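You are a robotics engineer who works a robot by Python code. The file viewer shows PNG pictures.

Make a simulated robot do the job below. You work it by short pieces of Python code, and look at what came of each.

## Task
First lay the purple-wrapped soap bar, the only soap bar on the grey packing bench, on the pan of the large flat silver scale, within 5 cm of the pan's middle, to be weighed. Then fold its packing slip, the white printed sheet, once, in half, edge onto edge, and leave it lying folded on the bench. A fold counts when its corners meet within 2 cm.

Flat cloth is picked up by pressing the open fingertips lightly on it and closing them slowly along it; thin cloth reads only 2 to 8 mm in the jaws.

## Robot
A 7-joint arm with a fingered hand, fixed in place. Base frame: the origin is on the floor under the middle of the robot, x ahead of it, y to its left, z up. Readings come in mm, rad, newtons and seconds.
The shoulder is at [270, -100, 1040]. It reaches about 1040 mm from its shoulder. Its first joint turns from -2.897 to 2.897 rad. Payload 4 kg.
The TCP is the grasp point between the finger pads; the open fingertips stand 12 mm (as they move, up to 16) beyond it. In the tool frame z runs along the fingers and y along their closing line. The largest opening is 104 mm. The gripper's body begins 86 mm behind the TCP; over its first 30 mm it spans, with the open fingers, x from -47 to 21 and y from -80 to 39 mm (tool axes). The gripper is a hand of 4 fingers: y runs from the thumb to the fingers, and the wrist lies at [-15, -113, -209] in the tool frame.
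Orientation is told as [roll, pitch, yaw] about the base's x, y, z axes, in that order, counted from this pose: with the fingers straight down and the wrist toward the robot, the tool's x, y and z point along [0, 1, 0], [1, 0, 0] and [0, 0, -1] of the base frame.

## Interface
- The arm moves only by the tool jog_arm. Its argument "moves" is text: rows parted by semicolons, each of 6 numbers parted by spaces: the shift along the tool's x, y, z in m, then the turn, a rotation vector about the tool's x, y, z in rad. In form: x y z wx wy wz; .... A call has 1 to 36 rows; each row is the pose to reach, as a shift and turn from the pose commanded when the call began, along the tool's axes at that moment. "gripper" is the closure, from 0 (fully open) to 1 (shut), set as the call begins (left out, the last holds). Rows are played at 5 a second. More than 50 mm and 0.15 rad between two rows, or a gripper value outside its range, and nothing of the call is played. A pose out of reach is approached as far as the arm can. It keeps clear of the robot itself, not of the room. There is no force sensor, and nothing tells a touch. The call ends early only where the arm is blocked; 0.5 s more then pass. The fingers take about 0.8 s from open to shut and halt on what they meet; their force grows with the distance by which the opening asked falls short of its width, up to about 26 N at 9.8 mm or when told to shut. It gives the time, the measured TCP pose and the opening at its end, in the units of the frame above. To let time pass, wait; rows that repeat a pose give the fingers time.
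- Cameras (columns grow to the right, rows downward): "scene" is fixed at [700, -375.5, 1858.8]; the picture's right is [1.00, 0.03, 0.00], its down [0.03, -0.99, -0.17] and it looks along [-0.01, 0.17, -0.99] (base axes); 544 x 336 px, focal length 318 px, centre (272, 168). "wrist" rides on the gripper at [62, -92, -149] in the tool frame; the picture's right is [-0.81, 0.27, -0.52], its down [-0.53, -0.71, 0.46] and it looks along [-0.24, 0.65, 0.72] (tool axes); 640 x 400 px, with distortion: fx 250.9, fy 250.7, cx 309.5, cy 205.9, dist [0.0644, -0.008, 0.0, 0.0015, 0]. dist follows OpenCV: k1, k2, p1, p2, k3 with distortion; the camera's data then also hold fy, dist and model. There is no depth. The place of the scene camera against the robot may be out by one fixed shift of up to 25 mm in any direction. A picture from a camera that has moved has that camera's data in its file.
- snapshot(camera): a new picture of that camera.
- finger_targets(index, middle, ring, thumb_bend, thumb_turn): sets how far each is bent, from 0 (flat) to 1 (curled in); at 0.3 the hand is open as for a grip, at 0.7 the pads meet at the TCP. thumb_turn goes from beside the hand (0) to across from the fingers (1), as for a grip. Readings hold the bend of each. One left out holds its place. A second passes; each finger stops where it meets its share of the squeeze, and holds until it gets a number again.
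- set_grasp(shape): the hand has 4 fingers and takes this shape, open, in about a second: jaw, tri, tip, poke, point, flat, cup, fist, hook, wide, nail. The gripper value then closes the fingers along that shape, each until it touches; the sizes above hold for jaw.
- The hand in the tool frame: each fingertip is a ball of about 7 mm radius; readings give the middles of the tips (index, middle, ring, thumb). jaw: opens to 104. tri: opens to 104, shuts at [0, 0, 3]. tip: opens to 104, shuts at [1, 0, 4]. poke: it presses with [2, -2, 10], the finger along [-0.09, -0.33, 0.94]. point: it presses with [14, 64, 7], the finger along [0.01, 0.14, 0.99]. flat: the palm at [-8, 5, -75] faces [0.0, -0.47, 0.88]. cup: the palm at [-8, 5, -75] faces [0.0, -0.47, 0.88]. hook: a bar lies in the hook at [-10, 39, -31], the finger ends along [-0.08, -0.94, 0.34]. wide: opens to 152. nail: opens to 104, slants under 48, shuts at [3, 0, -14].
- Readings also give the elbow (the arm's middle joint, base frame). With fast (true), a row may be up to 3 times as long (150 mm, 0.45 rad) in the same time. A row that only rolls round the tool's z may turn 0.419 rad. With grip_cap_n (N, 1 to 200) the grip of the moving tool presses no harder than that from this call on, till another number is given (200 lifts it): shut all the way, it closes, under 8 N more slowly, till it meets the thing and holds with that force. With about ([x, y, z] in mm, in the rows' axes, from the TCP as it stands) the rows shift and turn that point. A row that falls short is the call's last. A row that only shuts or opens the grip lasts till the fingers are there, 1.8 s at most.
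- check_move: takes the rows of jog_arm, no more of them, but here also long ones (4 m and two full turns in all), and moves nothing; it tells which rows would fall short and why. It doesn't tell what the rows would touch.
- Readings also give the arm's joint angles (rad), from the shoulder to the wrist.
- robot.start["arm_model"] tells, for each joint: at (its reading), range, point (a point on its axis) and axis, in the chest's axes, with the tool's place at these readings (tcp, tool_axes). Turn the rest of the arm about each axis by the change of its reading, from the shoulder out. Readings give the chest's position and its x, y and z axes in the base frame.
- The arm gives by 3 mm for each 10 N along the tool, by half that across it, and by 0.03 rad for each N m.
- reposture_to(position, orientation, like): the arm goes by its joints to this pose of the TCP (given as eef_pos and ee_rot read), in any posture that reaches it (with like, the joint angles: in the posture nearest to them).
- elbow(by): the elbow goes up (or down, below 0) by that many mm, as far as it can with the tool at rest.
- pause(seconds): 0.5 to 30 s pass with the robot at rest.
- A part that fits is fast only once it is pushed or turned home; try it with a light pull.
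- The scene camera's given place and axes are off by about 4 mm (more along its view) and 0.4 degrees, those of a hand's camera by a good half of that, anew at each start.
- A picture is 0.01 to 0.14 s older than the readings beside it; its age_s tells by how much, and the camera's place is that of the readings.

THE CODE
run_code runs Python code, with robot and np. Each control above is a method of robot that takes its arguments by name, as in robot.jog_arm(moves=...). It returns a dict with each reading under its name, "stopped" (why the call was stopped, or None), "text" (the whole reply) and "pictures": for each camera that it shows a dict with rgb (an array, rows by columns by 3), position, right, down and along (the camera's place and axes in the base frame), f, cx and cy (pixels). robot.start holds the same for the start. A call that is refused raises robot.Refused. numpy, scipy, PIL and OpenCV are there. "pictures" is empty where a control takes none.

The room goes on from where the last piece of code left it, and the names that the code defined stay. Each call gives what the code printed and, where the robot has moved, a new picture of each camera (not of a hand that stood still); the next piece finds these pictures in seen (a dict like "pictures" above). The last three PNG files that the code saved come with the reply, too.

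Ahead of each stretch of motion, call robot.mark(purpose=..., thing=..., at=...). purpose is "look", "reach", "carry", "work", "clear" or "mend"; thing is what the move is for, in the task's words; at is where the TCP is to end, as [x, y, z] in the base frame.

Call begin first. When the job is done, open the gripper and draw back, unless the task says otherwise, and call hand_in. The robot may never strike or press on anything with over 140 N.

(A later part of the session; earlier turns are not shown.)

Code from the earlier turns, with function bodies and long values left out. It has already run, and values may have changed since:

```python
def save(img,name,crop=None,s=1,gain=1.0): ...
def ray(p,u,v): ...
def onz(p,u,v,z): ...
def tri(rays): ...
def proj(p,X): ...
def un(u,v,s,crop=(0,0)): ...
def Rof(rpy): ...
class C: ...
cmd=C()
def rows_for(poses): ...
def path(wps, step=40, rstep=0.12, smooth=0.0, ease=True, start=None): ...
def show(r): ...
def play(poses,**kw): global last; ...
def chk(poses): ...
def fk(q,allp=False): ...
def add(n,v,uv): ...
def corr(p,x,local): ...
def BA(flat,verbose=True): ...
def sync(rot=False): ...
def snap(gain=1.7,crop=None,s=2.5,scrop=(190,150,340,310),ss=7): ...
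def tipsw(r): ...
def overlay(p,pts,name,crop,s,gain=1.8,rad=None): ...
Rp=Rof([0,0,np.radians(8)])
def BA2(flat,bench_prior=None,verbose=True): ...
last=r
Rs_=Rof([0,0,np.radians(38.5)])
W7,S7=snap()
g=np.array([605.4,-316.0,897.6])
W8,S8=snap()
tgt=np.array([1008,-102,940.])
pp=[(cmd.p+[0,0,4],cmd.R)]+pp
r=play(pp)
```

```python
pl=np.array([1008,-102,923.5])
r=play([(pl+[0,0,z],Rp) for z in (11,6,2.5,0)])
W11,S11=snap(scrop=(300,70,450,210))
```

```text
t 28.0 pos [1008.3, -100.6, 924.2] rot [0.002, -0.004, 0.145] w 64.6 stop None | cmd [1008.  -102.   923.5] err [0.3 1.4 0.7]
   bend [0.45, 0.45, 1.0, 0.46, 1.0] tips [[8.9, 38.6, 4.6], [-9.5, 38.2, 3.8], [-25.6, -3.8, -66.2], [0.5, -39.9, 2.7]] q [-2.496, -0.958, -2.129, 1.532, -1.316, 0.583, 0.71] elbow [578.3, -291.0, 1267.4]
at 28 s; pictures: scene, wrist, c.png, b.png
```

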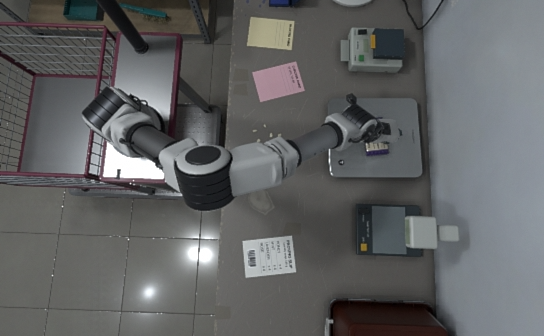

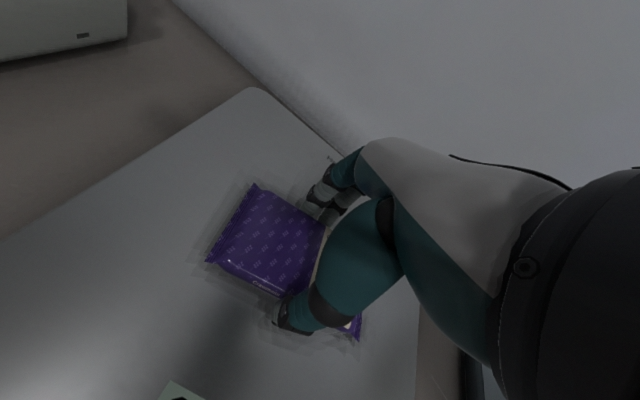

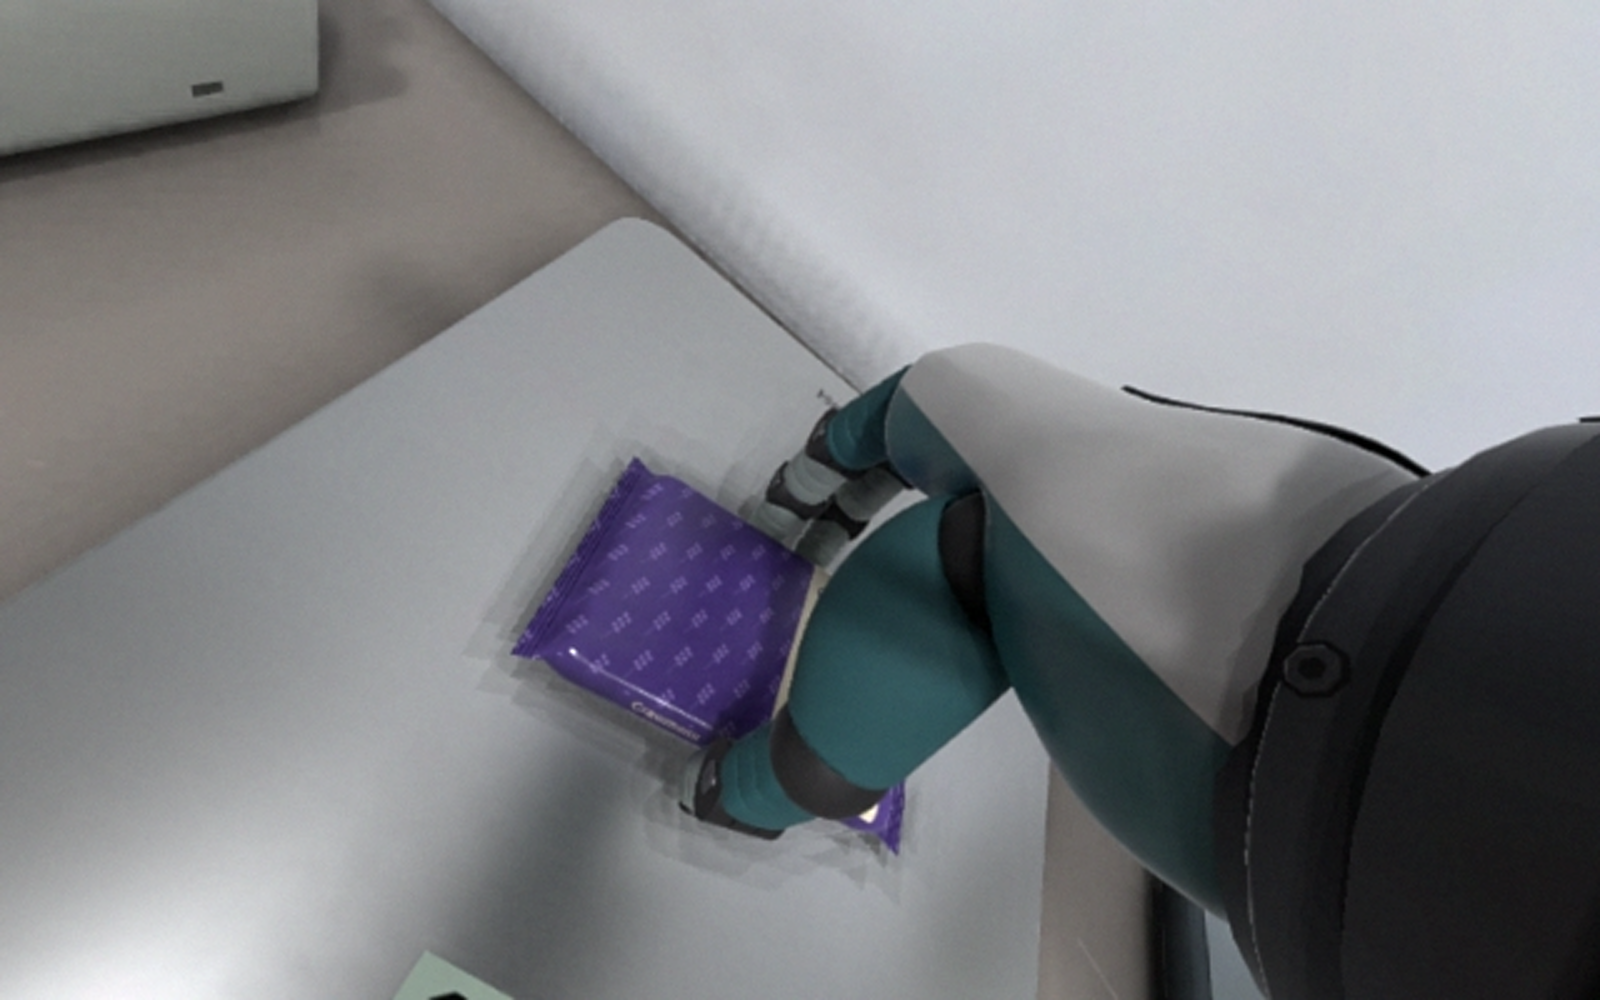

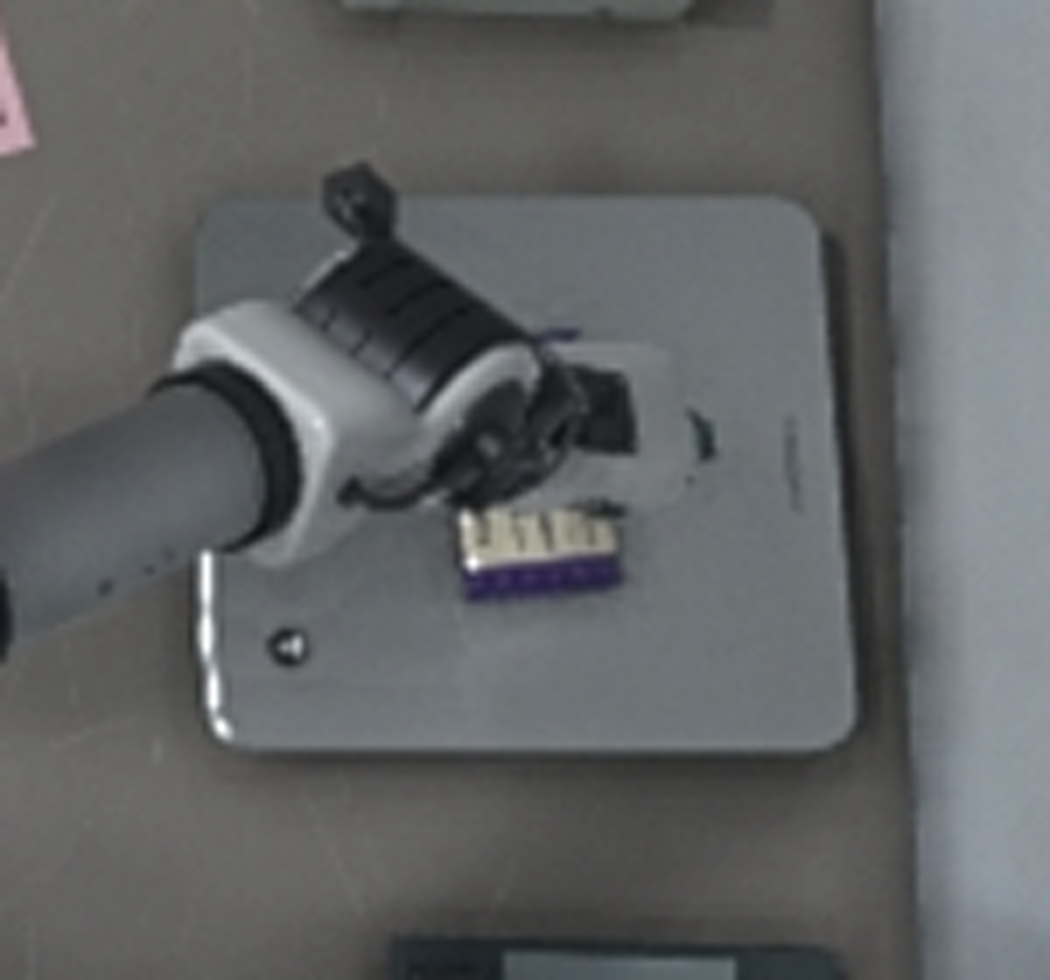

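```python
robot.mark(purpose='clear',thing='purple-wrapped soap bar',at=[1008,-102,962])
r=play([(pl+[0,0,z],Rp) for z in (0,0.5,4,18,38)],gripper=0.15)
xb,X,V=BA2(lambda n:n[0] in 'ypst',bench_prior=888.5,verbose=False)
Sc=V['S']
cor=np.array([X[k] for k in('sA','sB','sC','sD')]);pc=cor.mean(0);ax=cor[1]+cor[2]-cor[0]-cor[3];pyaw=np.arctan2(ax[1],ax[0])
print(cor,pc,np.degrees(pyaw))
Rq=Rof([0,0,pyaw])
hv=np.array([pc[0],pc[1],935.])
pp=path([(cmd.p+[-50,-50,18],Rq),(hv+[40,48,32],Rq),(hv,Rq)],step=42,smooth=1.0)
robot.mark(purpose='reach',thing='packing slip',at=[pc[0],pc[1],899])
r=play(pp,gripper=0.615)
W12,S12=snap(scrop=(190,80,450,310),ss=5)
```

```text
t 30.1 pos [1007.5, -100.3, 961.4] rot [0.003, -0.002, 0.143] w 89.0 stop None | cmd [1008.  -102.   961.5] err [-0.5  1.7 -0.1]
   bend [0.36, 0.36, 0.95, 0.36, 0.98] tips [[8.9, 50.4, 3.6], [-9.7, 51.1, 4.2], [-25.5, -7.2, -54.9], [0.0, -51.8, 2.9]] q [-2.475, -0.934, -2.068, 1.504, -1.248, 0.646, 0.641] elbow [567.8, -290.1, 1274.3]
cost 27.874788224769464 bench 888.5813083419793 +- 0.5026978532126348 scene [3.9 2.6 1.6] [-0.   0.1 -0.2] wrist [0.9 0.5 2.6] [-0.2 -0.   0.1]
[[ 618.  -429.6  888.6]
 [ 765.  -409.2  888.7]
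 [ 780.2 -513.8  888.7]
 [ 632.6 -534.6  888.6]] [ 698.9 -471.8  888.6] 7.950368936978477
t 33.3 pos [699.2, -470.6, 936.0] rot [0.004, -0.005, 0.145] w 40.4 stop None | cmd [ 698.9 -471.8  935. ] err [0.3 1.2 1. ]
   bend [0.55, 0.54, 0.95, 0.54, 1.0] tips [[9.3, 27.1, 4.3], [-8.8, 26.9, 3.8], [-25.2, -7.3, -55.8], [0.0, -28.1, 3.4]] q [-1.335, -1.082, -1.703, 1.934, -1.031, 0.646, -0.18] elbow [219.7, -473.9, 1232.7]
at 33 s; pictures: scene, wrist, c.png, b.png
```

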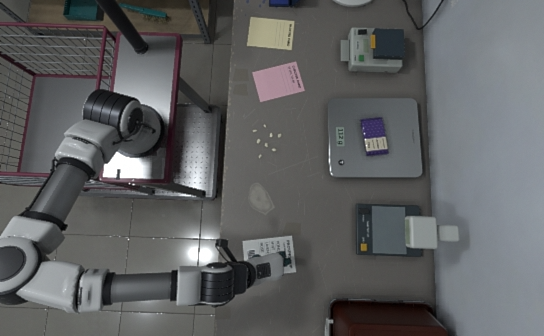

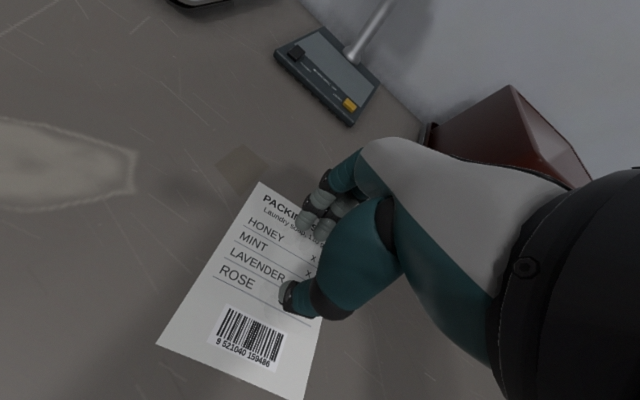

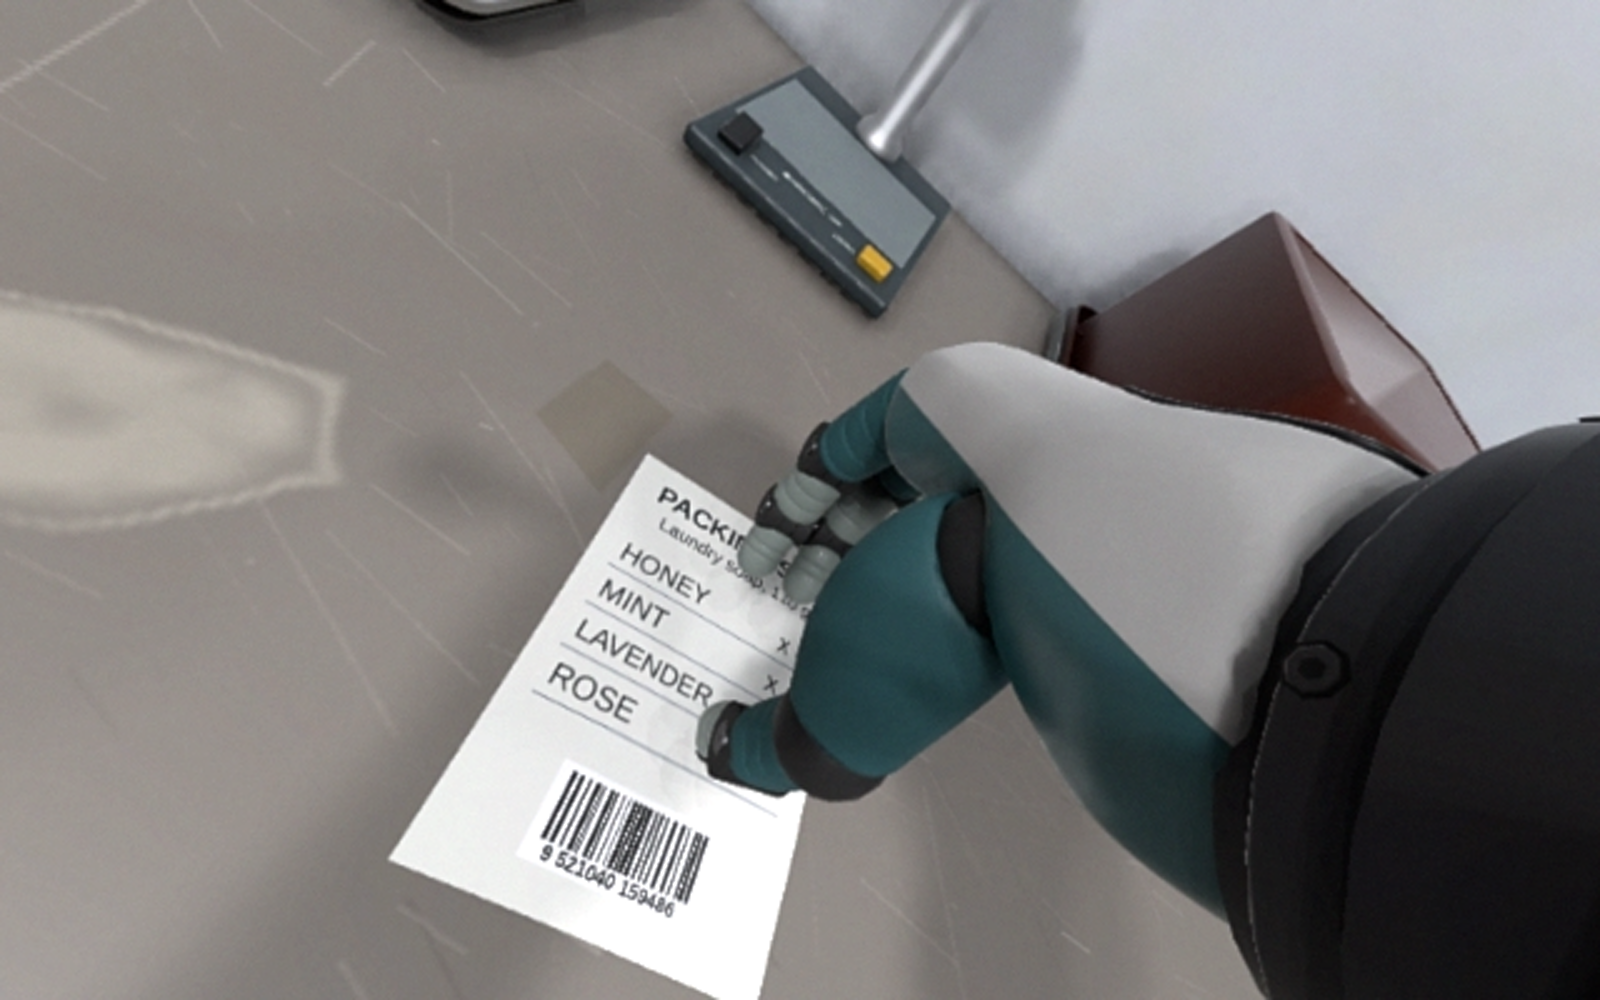

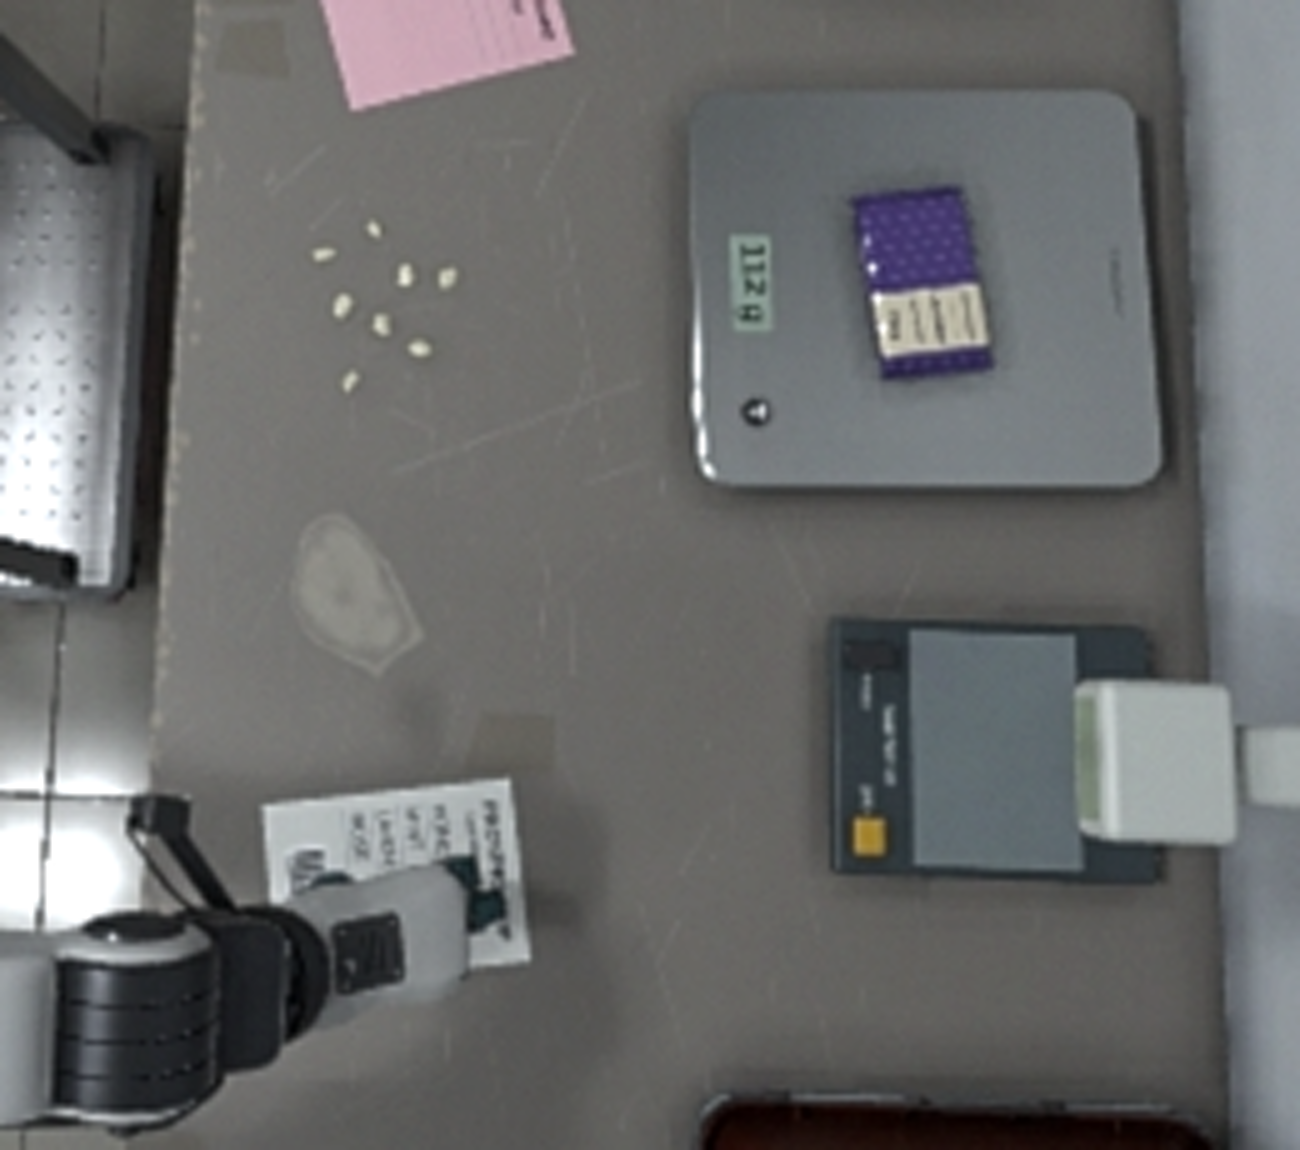

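```python
Wc=corr(W12,xb[6:12],True)
for Wv in (W12,Wc):
    A,B,Dn,E=[onz(Wv,*un(*a,2.5),889) for a in [(388,858),(648,453),(722,999),(804,795)]]
    print(A,B,Dn,E,np.linalg.norm(A-B),np.degrees(np.arctan2(*(B-A)[1::-1])),np.degrees(np.arctan2(*(Dn-A)[1::-1]))+90)
    Rl=Rof(last['ee_rot']);print(' tool',Rl.T@(A-last['eef_pos']),Rl.T@(B-last['eef_pos']),Rl.T@(E-last['eef_pos']))
overlay(Wc,list(tipsw(last))+list(cor),'c.png',(140,150,380,400),5,gain=1.4,rad=7)
```

```text
[ 617.9 -425.1  889. ] [ 765.9 -403.8  889. ] [ 631.6 -519.2  889. ] [ 691.1 -521.   889. ] 149.4973524557114 8.198617569092228 8.253359591509025
 tool [ 56.6 -74.1  46.9] [56.3 75.4 47.6] [-48.8 -15.5  46.7]
[ 619.  -426.5  889. ] [ 765.4 -405.9  889. ] [ 632.2 -519.8  889. ] [ 691.1 -521.7  889. ] 147.85901066980907 7.988817406983777 8.035645995154184
 tool [ 55.1 -73.2  46.9] [54.2 74.6 47.6] [-49.6 -15.6  46.7]
at 33 s; pictures: c.png
```

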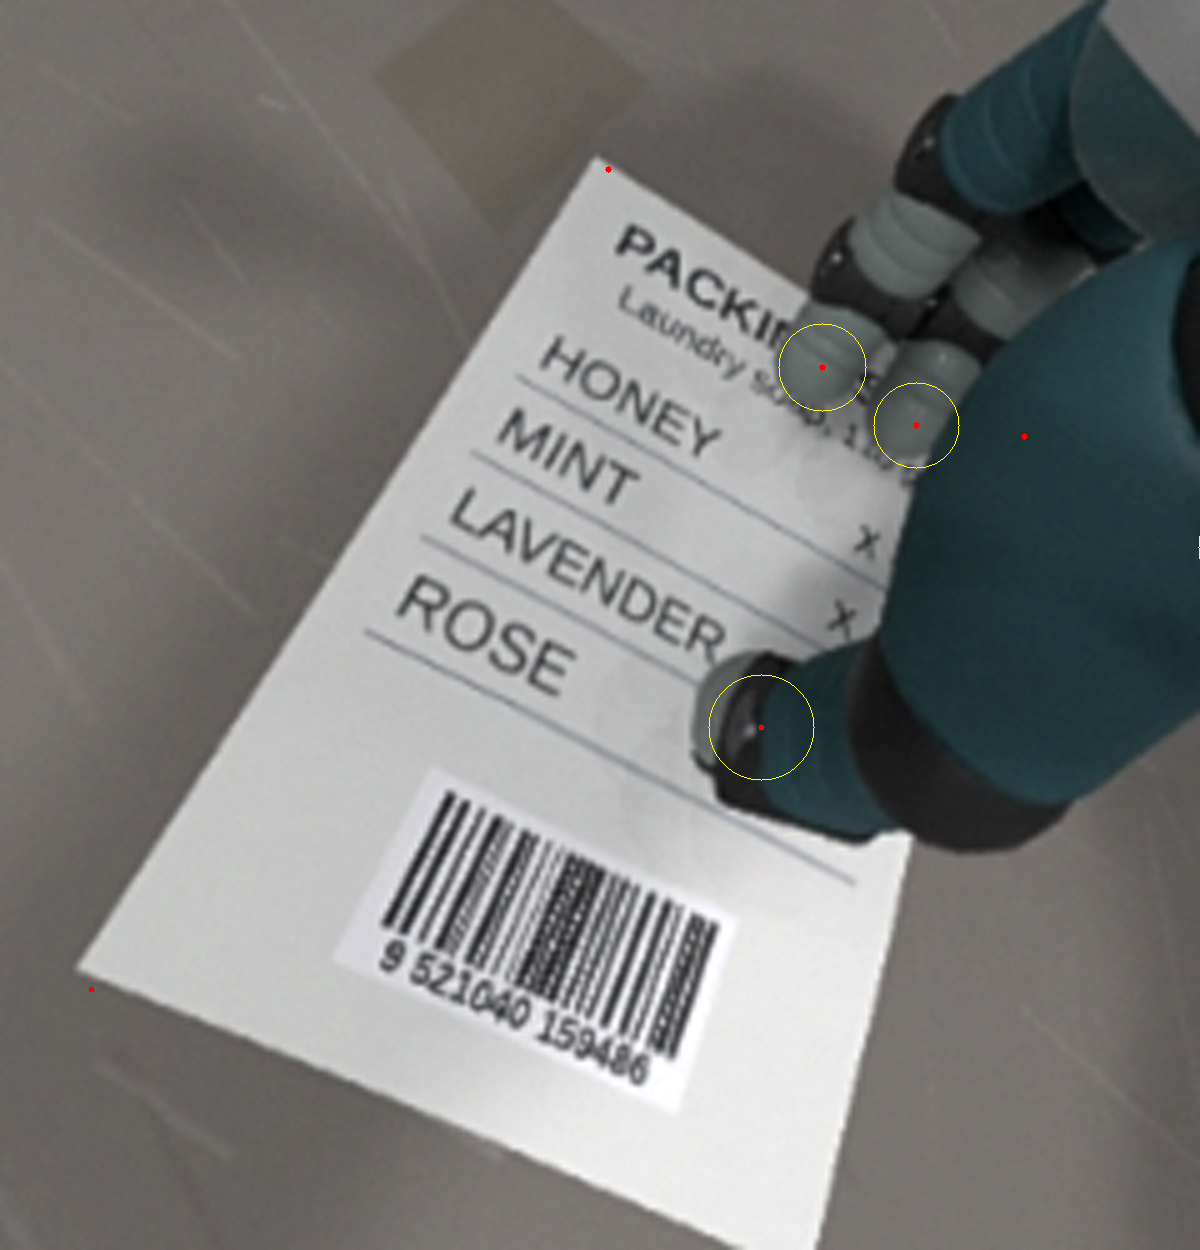

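```python
cmd.p=np.array([699.0,-470.5,935.4]);cmd.R=Rof([0.003,-0.003,0.143])
Rq=Rof([0,-0.01,0.140])
ex=np.array([np.cos(0.14),np.sin(0.14),0]);ey=np.array([-ex[1],ex[0],0])
q0=np.array([699.0,-470.5,897.6])+ex*1.2+ey*2.5
r=play([(q0+[0,0,z],Rq) for z in (28,16,8,3,0)])
Wa,Sa=snap(gain=1.4,crop=(140,130,400,400),s=4.5)
import shutil;shutil.copy('c.png','a.png')
robot.mark(purpose='work',thing='packing slip',at=list(q0))
r=play([(q0,Rq)],gripper=0.72,grip_cap_n=7)
Wb,Sb=snap(gain=1.4,crop=(140,130,400,400),s=4.5,scrop=(220,215,320,300),ss=10)
```

```text
t 34.5 pos [700.4, -467.9, 900.2] rot [-0.006, -0.002, 0.136] w 40.7 stop None | cmd [ 699.8 -467.9  897.6] err [ 0.6 -0.   2.6]
   bend [0.55, 0.55, 0.95, 0.54, 1.0] tips [[9.3, 27.1, 4.3], [-8.8, 26.9, 3.8], [-25.2, -7.3, -55.8], [0.0, -28.1, 3.4]] q [-1.358, -1.1, -1.773, 1.965, -1.122, 0.576, -0.117] elbow [226.8, -484.3, 1224.6]
t 35.2 pos [700.3, -467.9, 900.3] rot [-0.004, 0.002, 0.135] w 35.7 stop None | cmd [ 699.8 -467.9  897.6] err [ 0.5 -0.   2.7]
   bend [0.57, 0.58, 0.95, 0.55, 1.0] tips [[9.0, 23.0, 4.0], [-8.3, 22.4, 4.1], [-25.2, -7.3, -55.8], [0.0, -28.1, 3.4]] q [-1.36, -1.098, -1.775, 1.963, -1.121, 0.579, -0.117] elbow [227.7, -481.7, 1226.9]
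at 35 s; pictures: scene, wrist, a.png, c.png, b.png
```

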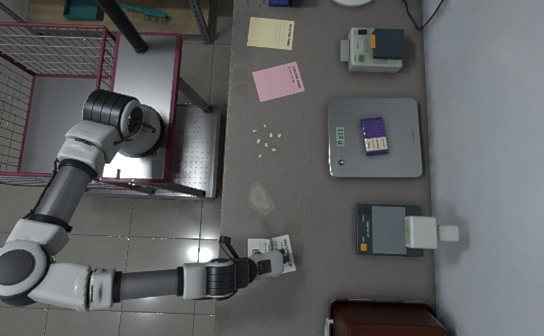

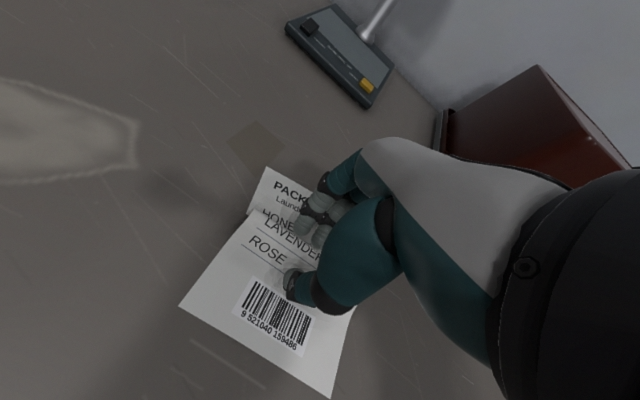

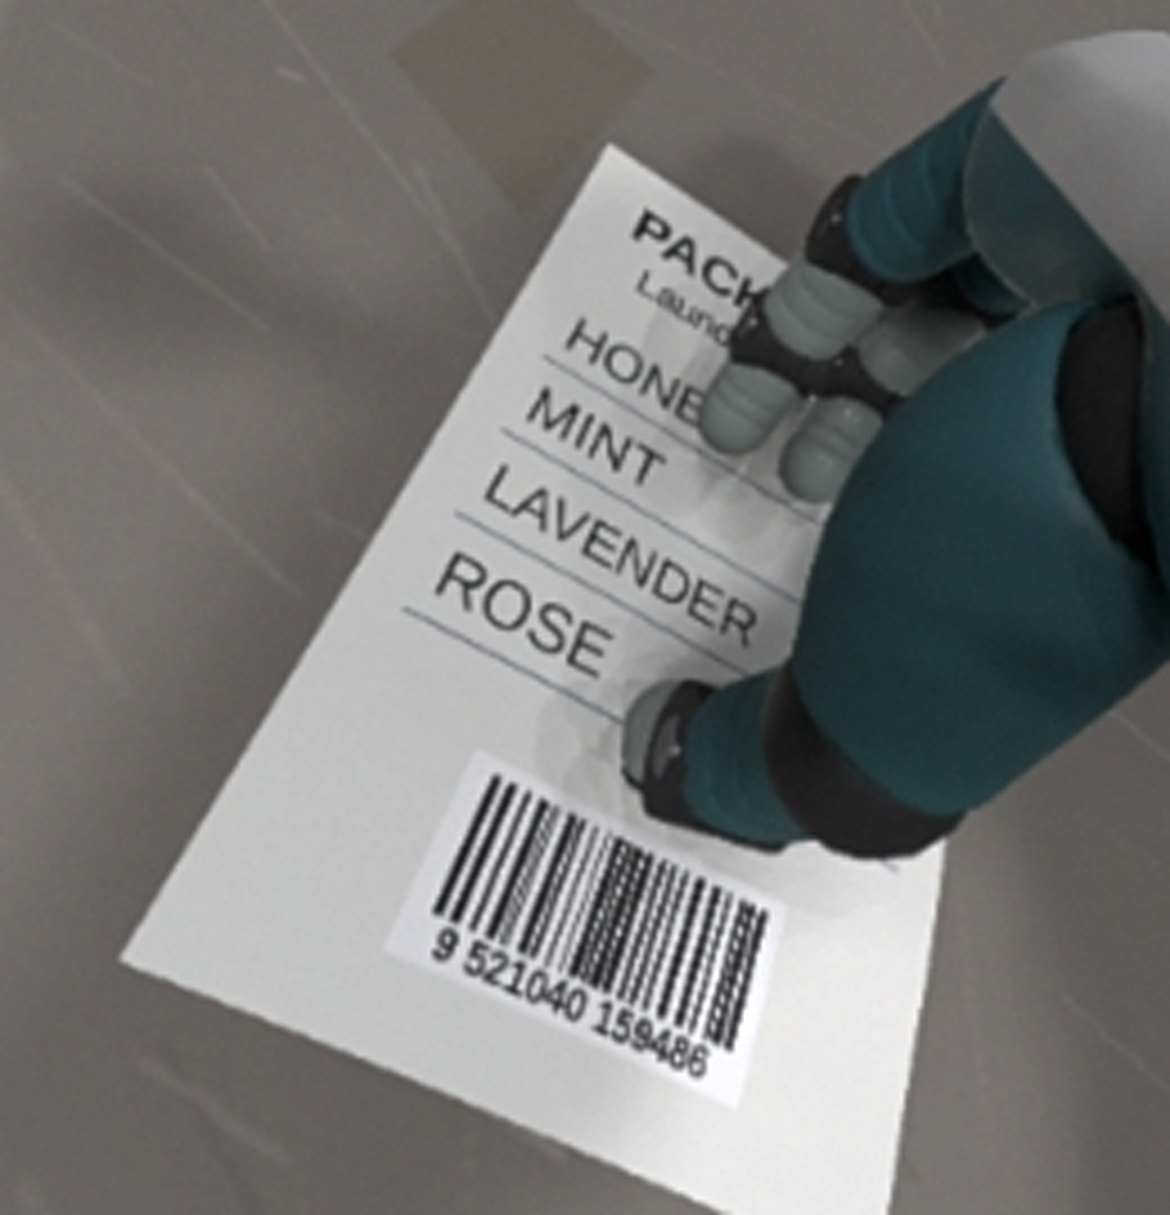

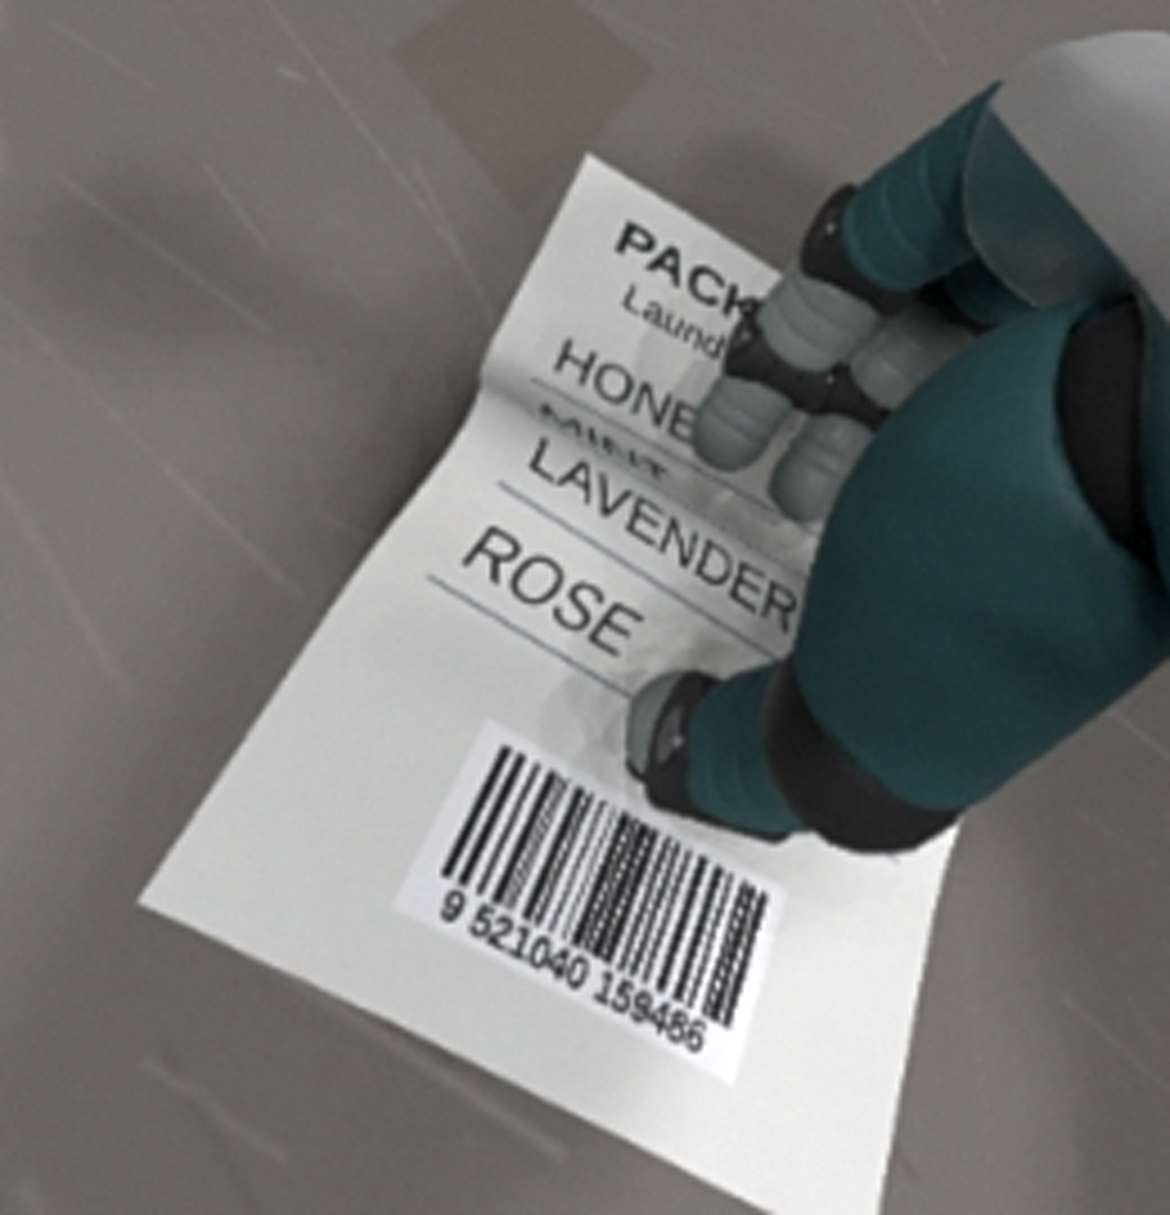

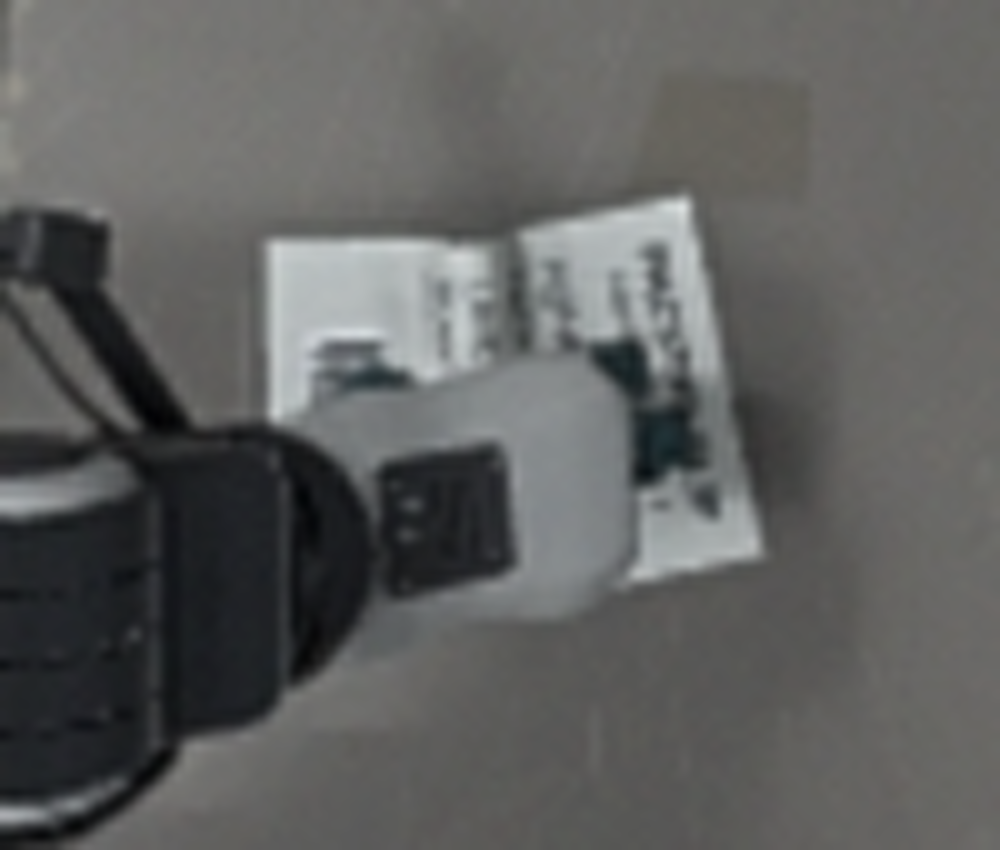

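```python
Wac=corr(Wa,xb[6:12],True)
cr=(140,130)
A=onz(Wac,*un(120,960,4.5,cr),889);B=onz(Wac,*un(610,142,4.5,cr),889);e=(B-A)/np.linalg.norm(B-A)
print([round((onz(Wac,*un(*a,4.5,cr),889)-(A+B)/2)@e,1) for a in [(543,355),(502,429),(455,512),(403,607)]])
q1=q0+[0,0,0.8]
r=play([(q1,Rq),(q1,Rq),(q1,Rq)],gripper=0.86,grip_cap_n=10)
Wb,Sb=snap(gain=1.4,crop=(140,130,400,400),s=4.5,scrop=(220,215,320,300),ss=10)
```

```text
[np.float64(22.5), np.float64(6.3), np.float64(-10.0), np.float64(-26.2)]
t 36.8 pos [699.9, -468.5, 898.5] rot [-0.004, -0.006, 0.137] w 13.0 stop None | cmd [ 699.8 -467.9  898.4] err [ 0.1 -0.6  0.1]
   bend [0.7, 0.7, 1.0, 0.65, 1.0] tips [[7.9, 8.8, 2.8], [-9.0, 9.2, 2.1], [-25.4, -4.0, -65.0], [1.3, -6.1, -0.2]] q [-1.356, -1.105, -1.775, 1.965, -1.122, 0.572, -0.12] elbow [227.2, -480.1, 1224.1]
at 37 s; pictures: scene, wrist, c.png, b.png
```

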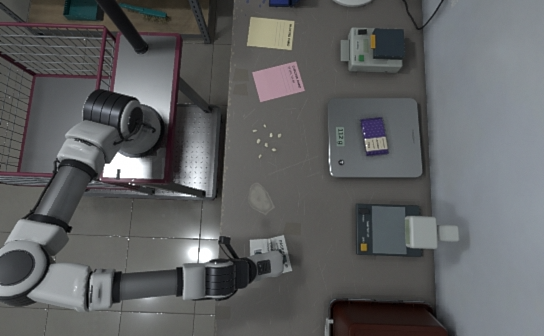

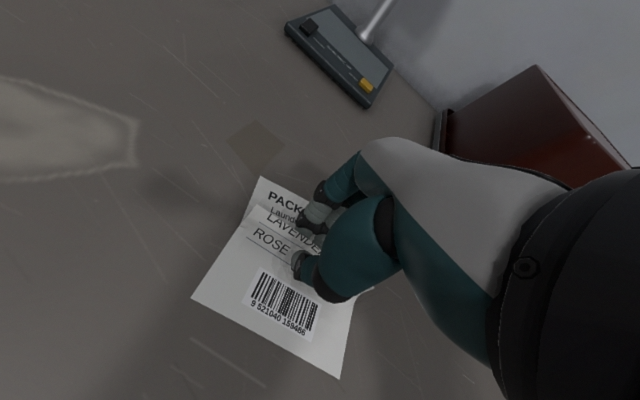

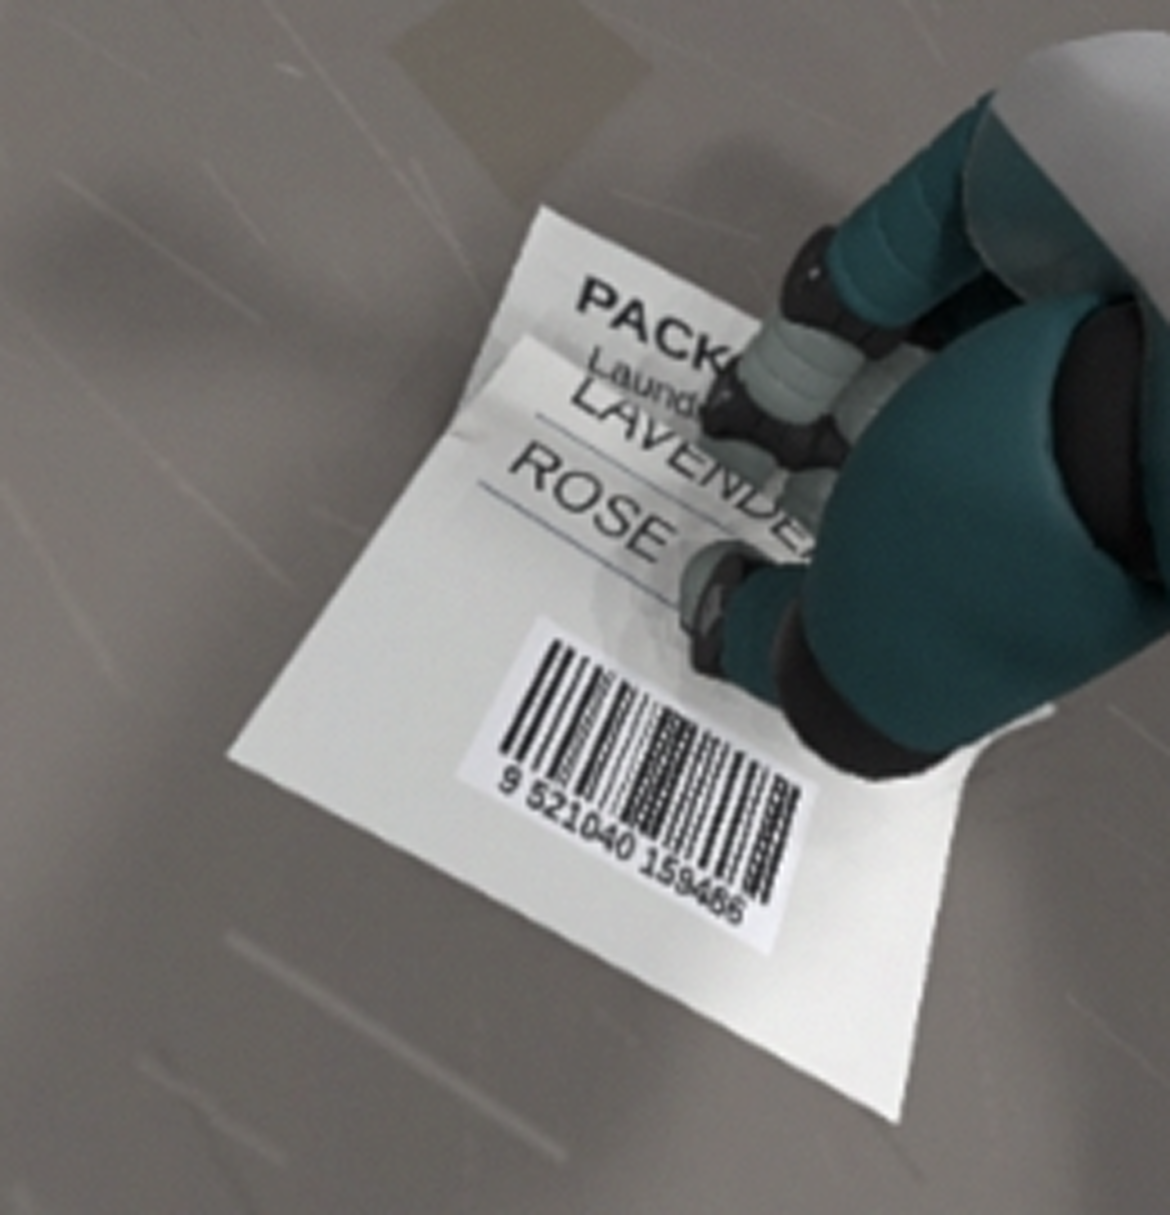

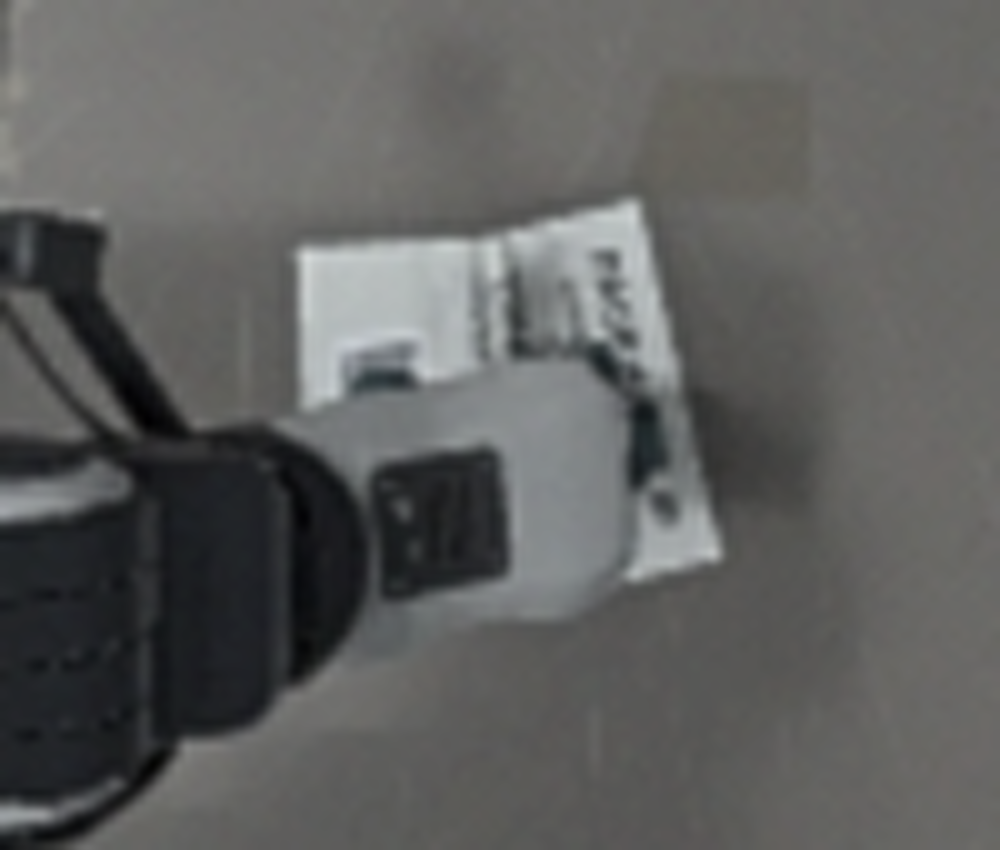

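```python
r=play([(q1,Rq),(q1+[0,0,0.7],Rq),(q1+[0,0,1.5],Rq)],gripper=1.0,grip_cap_n=10)
Wb,Sb=snap(gain=1.4,crop=(140,130,400,400),s=4.5,scrop=(220,215,320,300),ss=10)
shutil.copy('c.png','a.png')
r=play([(q1+[0,0,z],Rq) for z in (5,11,19,27,35)])
Wd,Sd=snap(gain=1.4,crop=(140,130,400,400),s=4.5,scrop=(220,215,320,300),ss=10)
```

```text
t 37.9 pos [699.6, -468.3, 899.0] rot [-0.004, -0.006, 0.136] w 7.5 stop None | cmd [ 699.8 -467.9  899.9] err [-0.2 -0.4 -0.9]
   bend [0.7, 0.71, 1.0, 0.67, 1.0] tips [[7.9, 7.9, 3.0], [-8.8, 5.5, 2.4], [-25.4, -4.0, -65.0], [0.8, -6.3, 0.8]] q [-1.356, -1.103, -1.773, 1.965, -1.121, 0.574, -0.12] elbow [227.7, -481.5, 1222.7]
t 39.8 pos [700.3, -468.8, 934.2] rot [-0.004, -0.006, 0.136] w 6.4 stop None | cmd [ 699.8 -467.9  933.4] err [ 0.5 -0.9  0.8]
   bend [0.7, 0.71, 1.0, 0.68, 1.0] tips [[7.9, 6.8, 3.2], [-8.8, 5.5, 2.4], [-25.4, -4.0, -65.0], [0.8, -6.3, 0.8]] q [-1.335, -1.079, -1.705, 1.946, -1.058, 0.634, -0.148] elbow [220.3, -474.8, 1235.9]
at 40 s; pictures: scene, wrist, a.png, c.png, b.png
```

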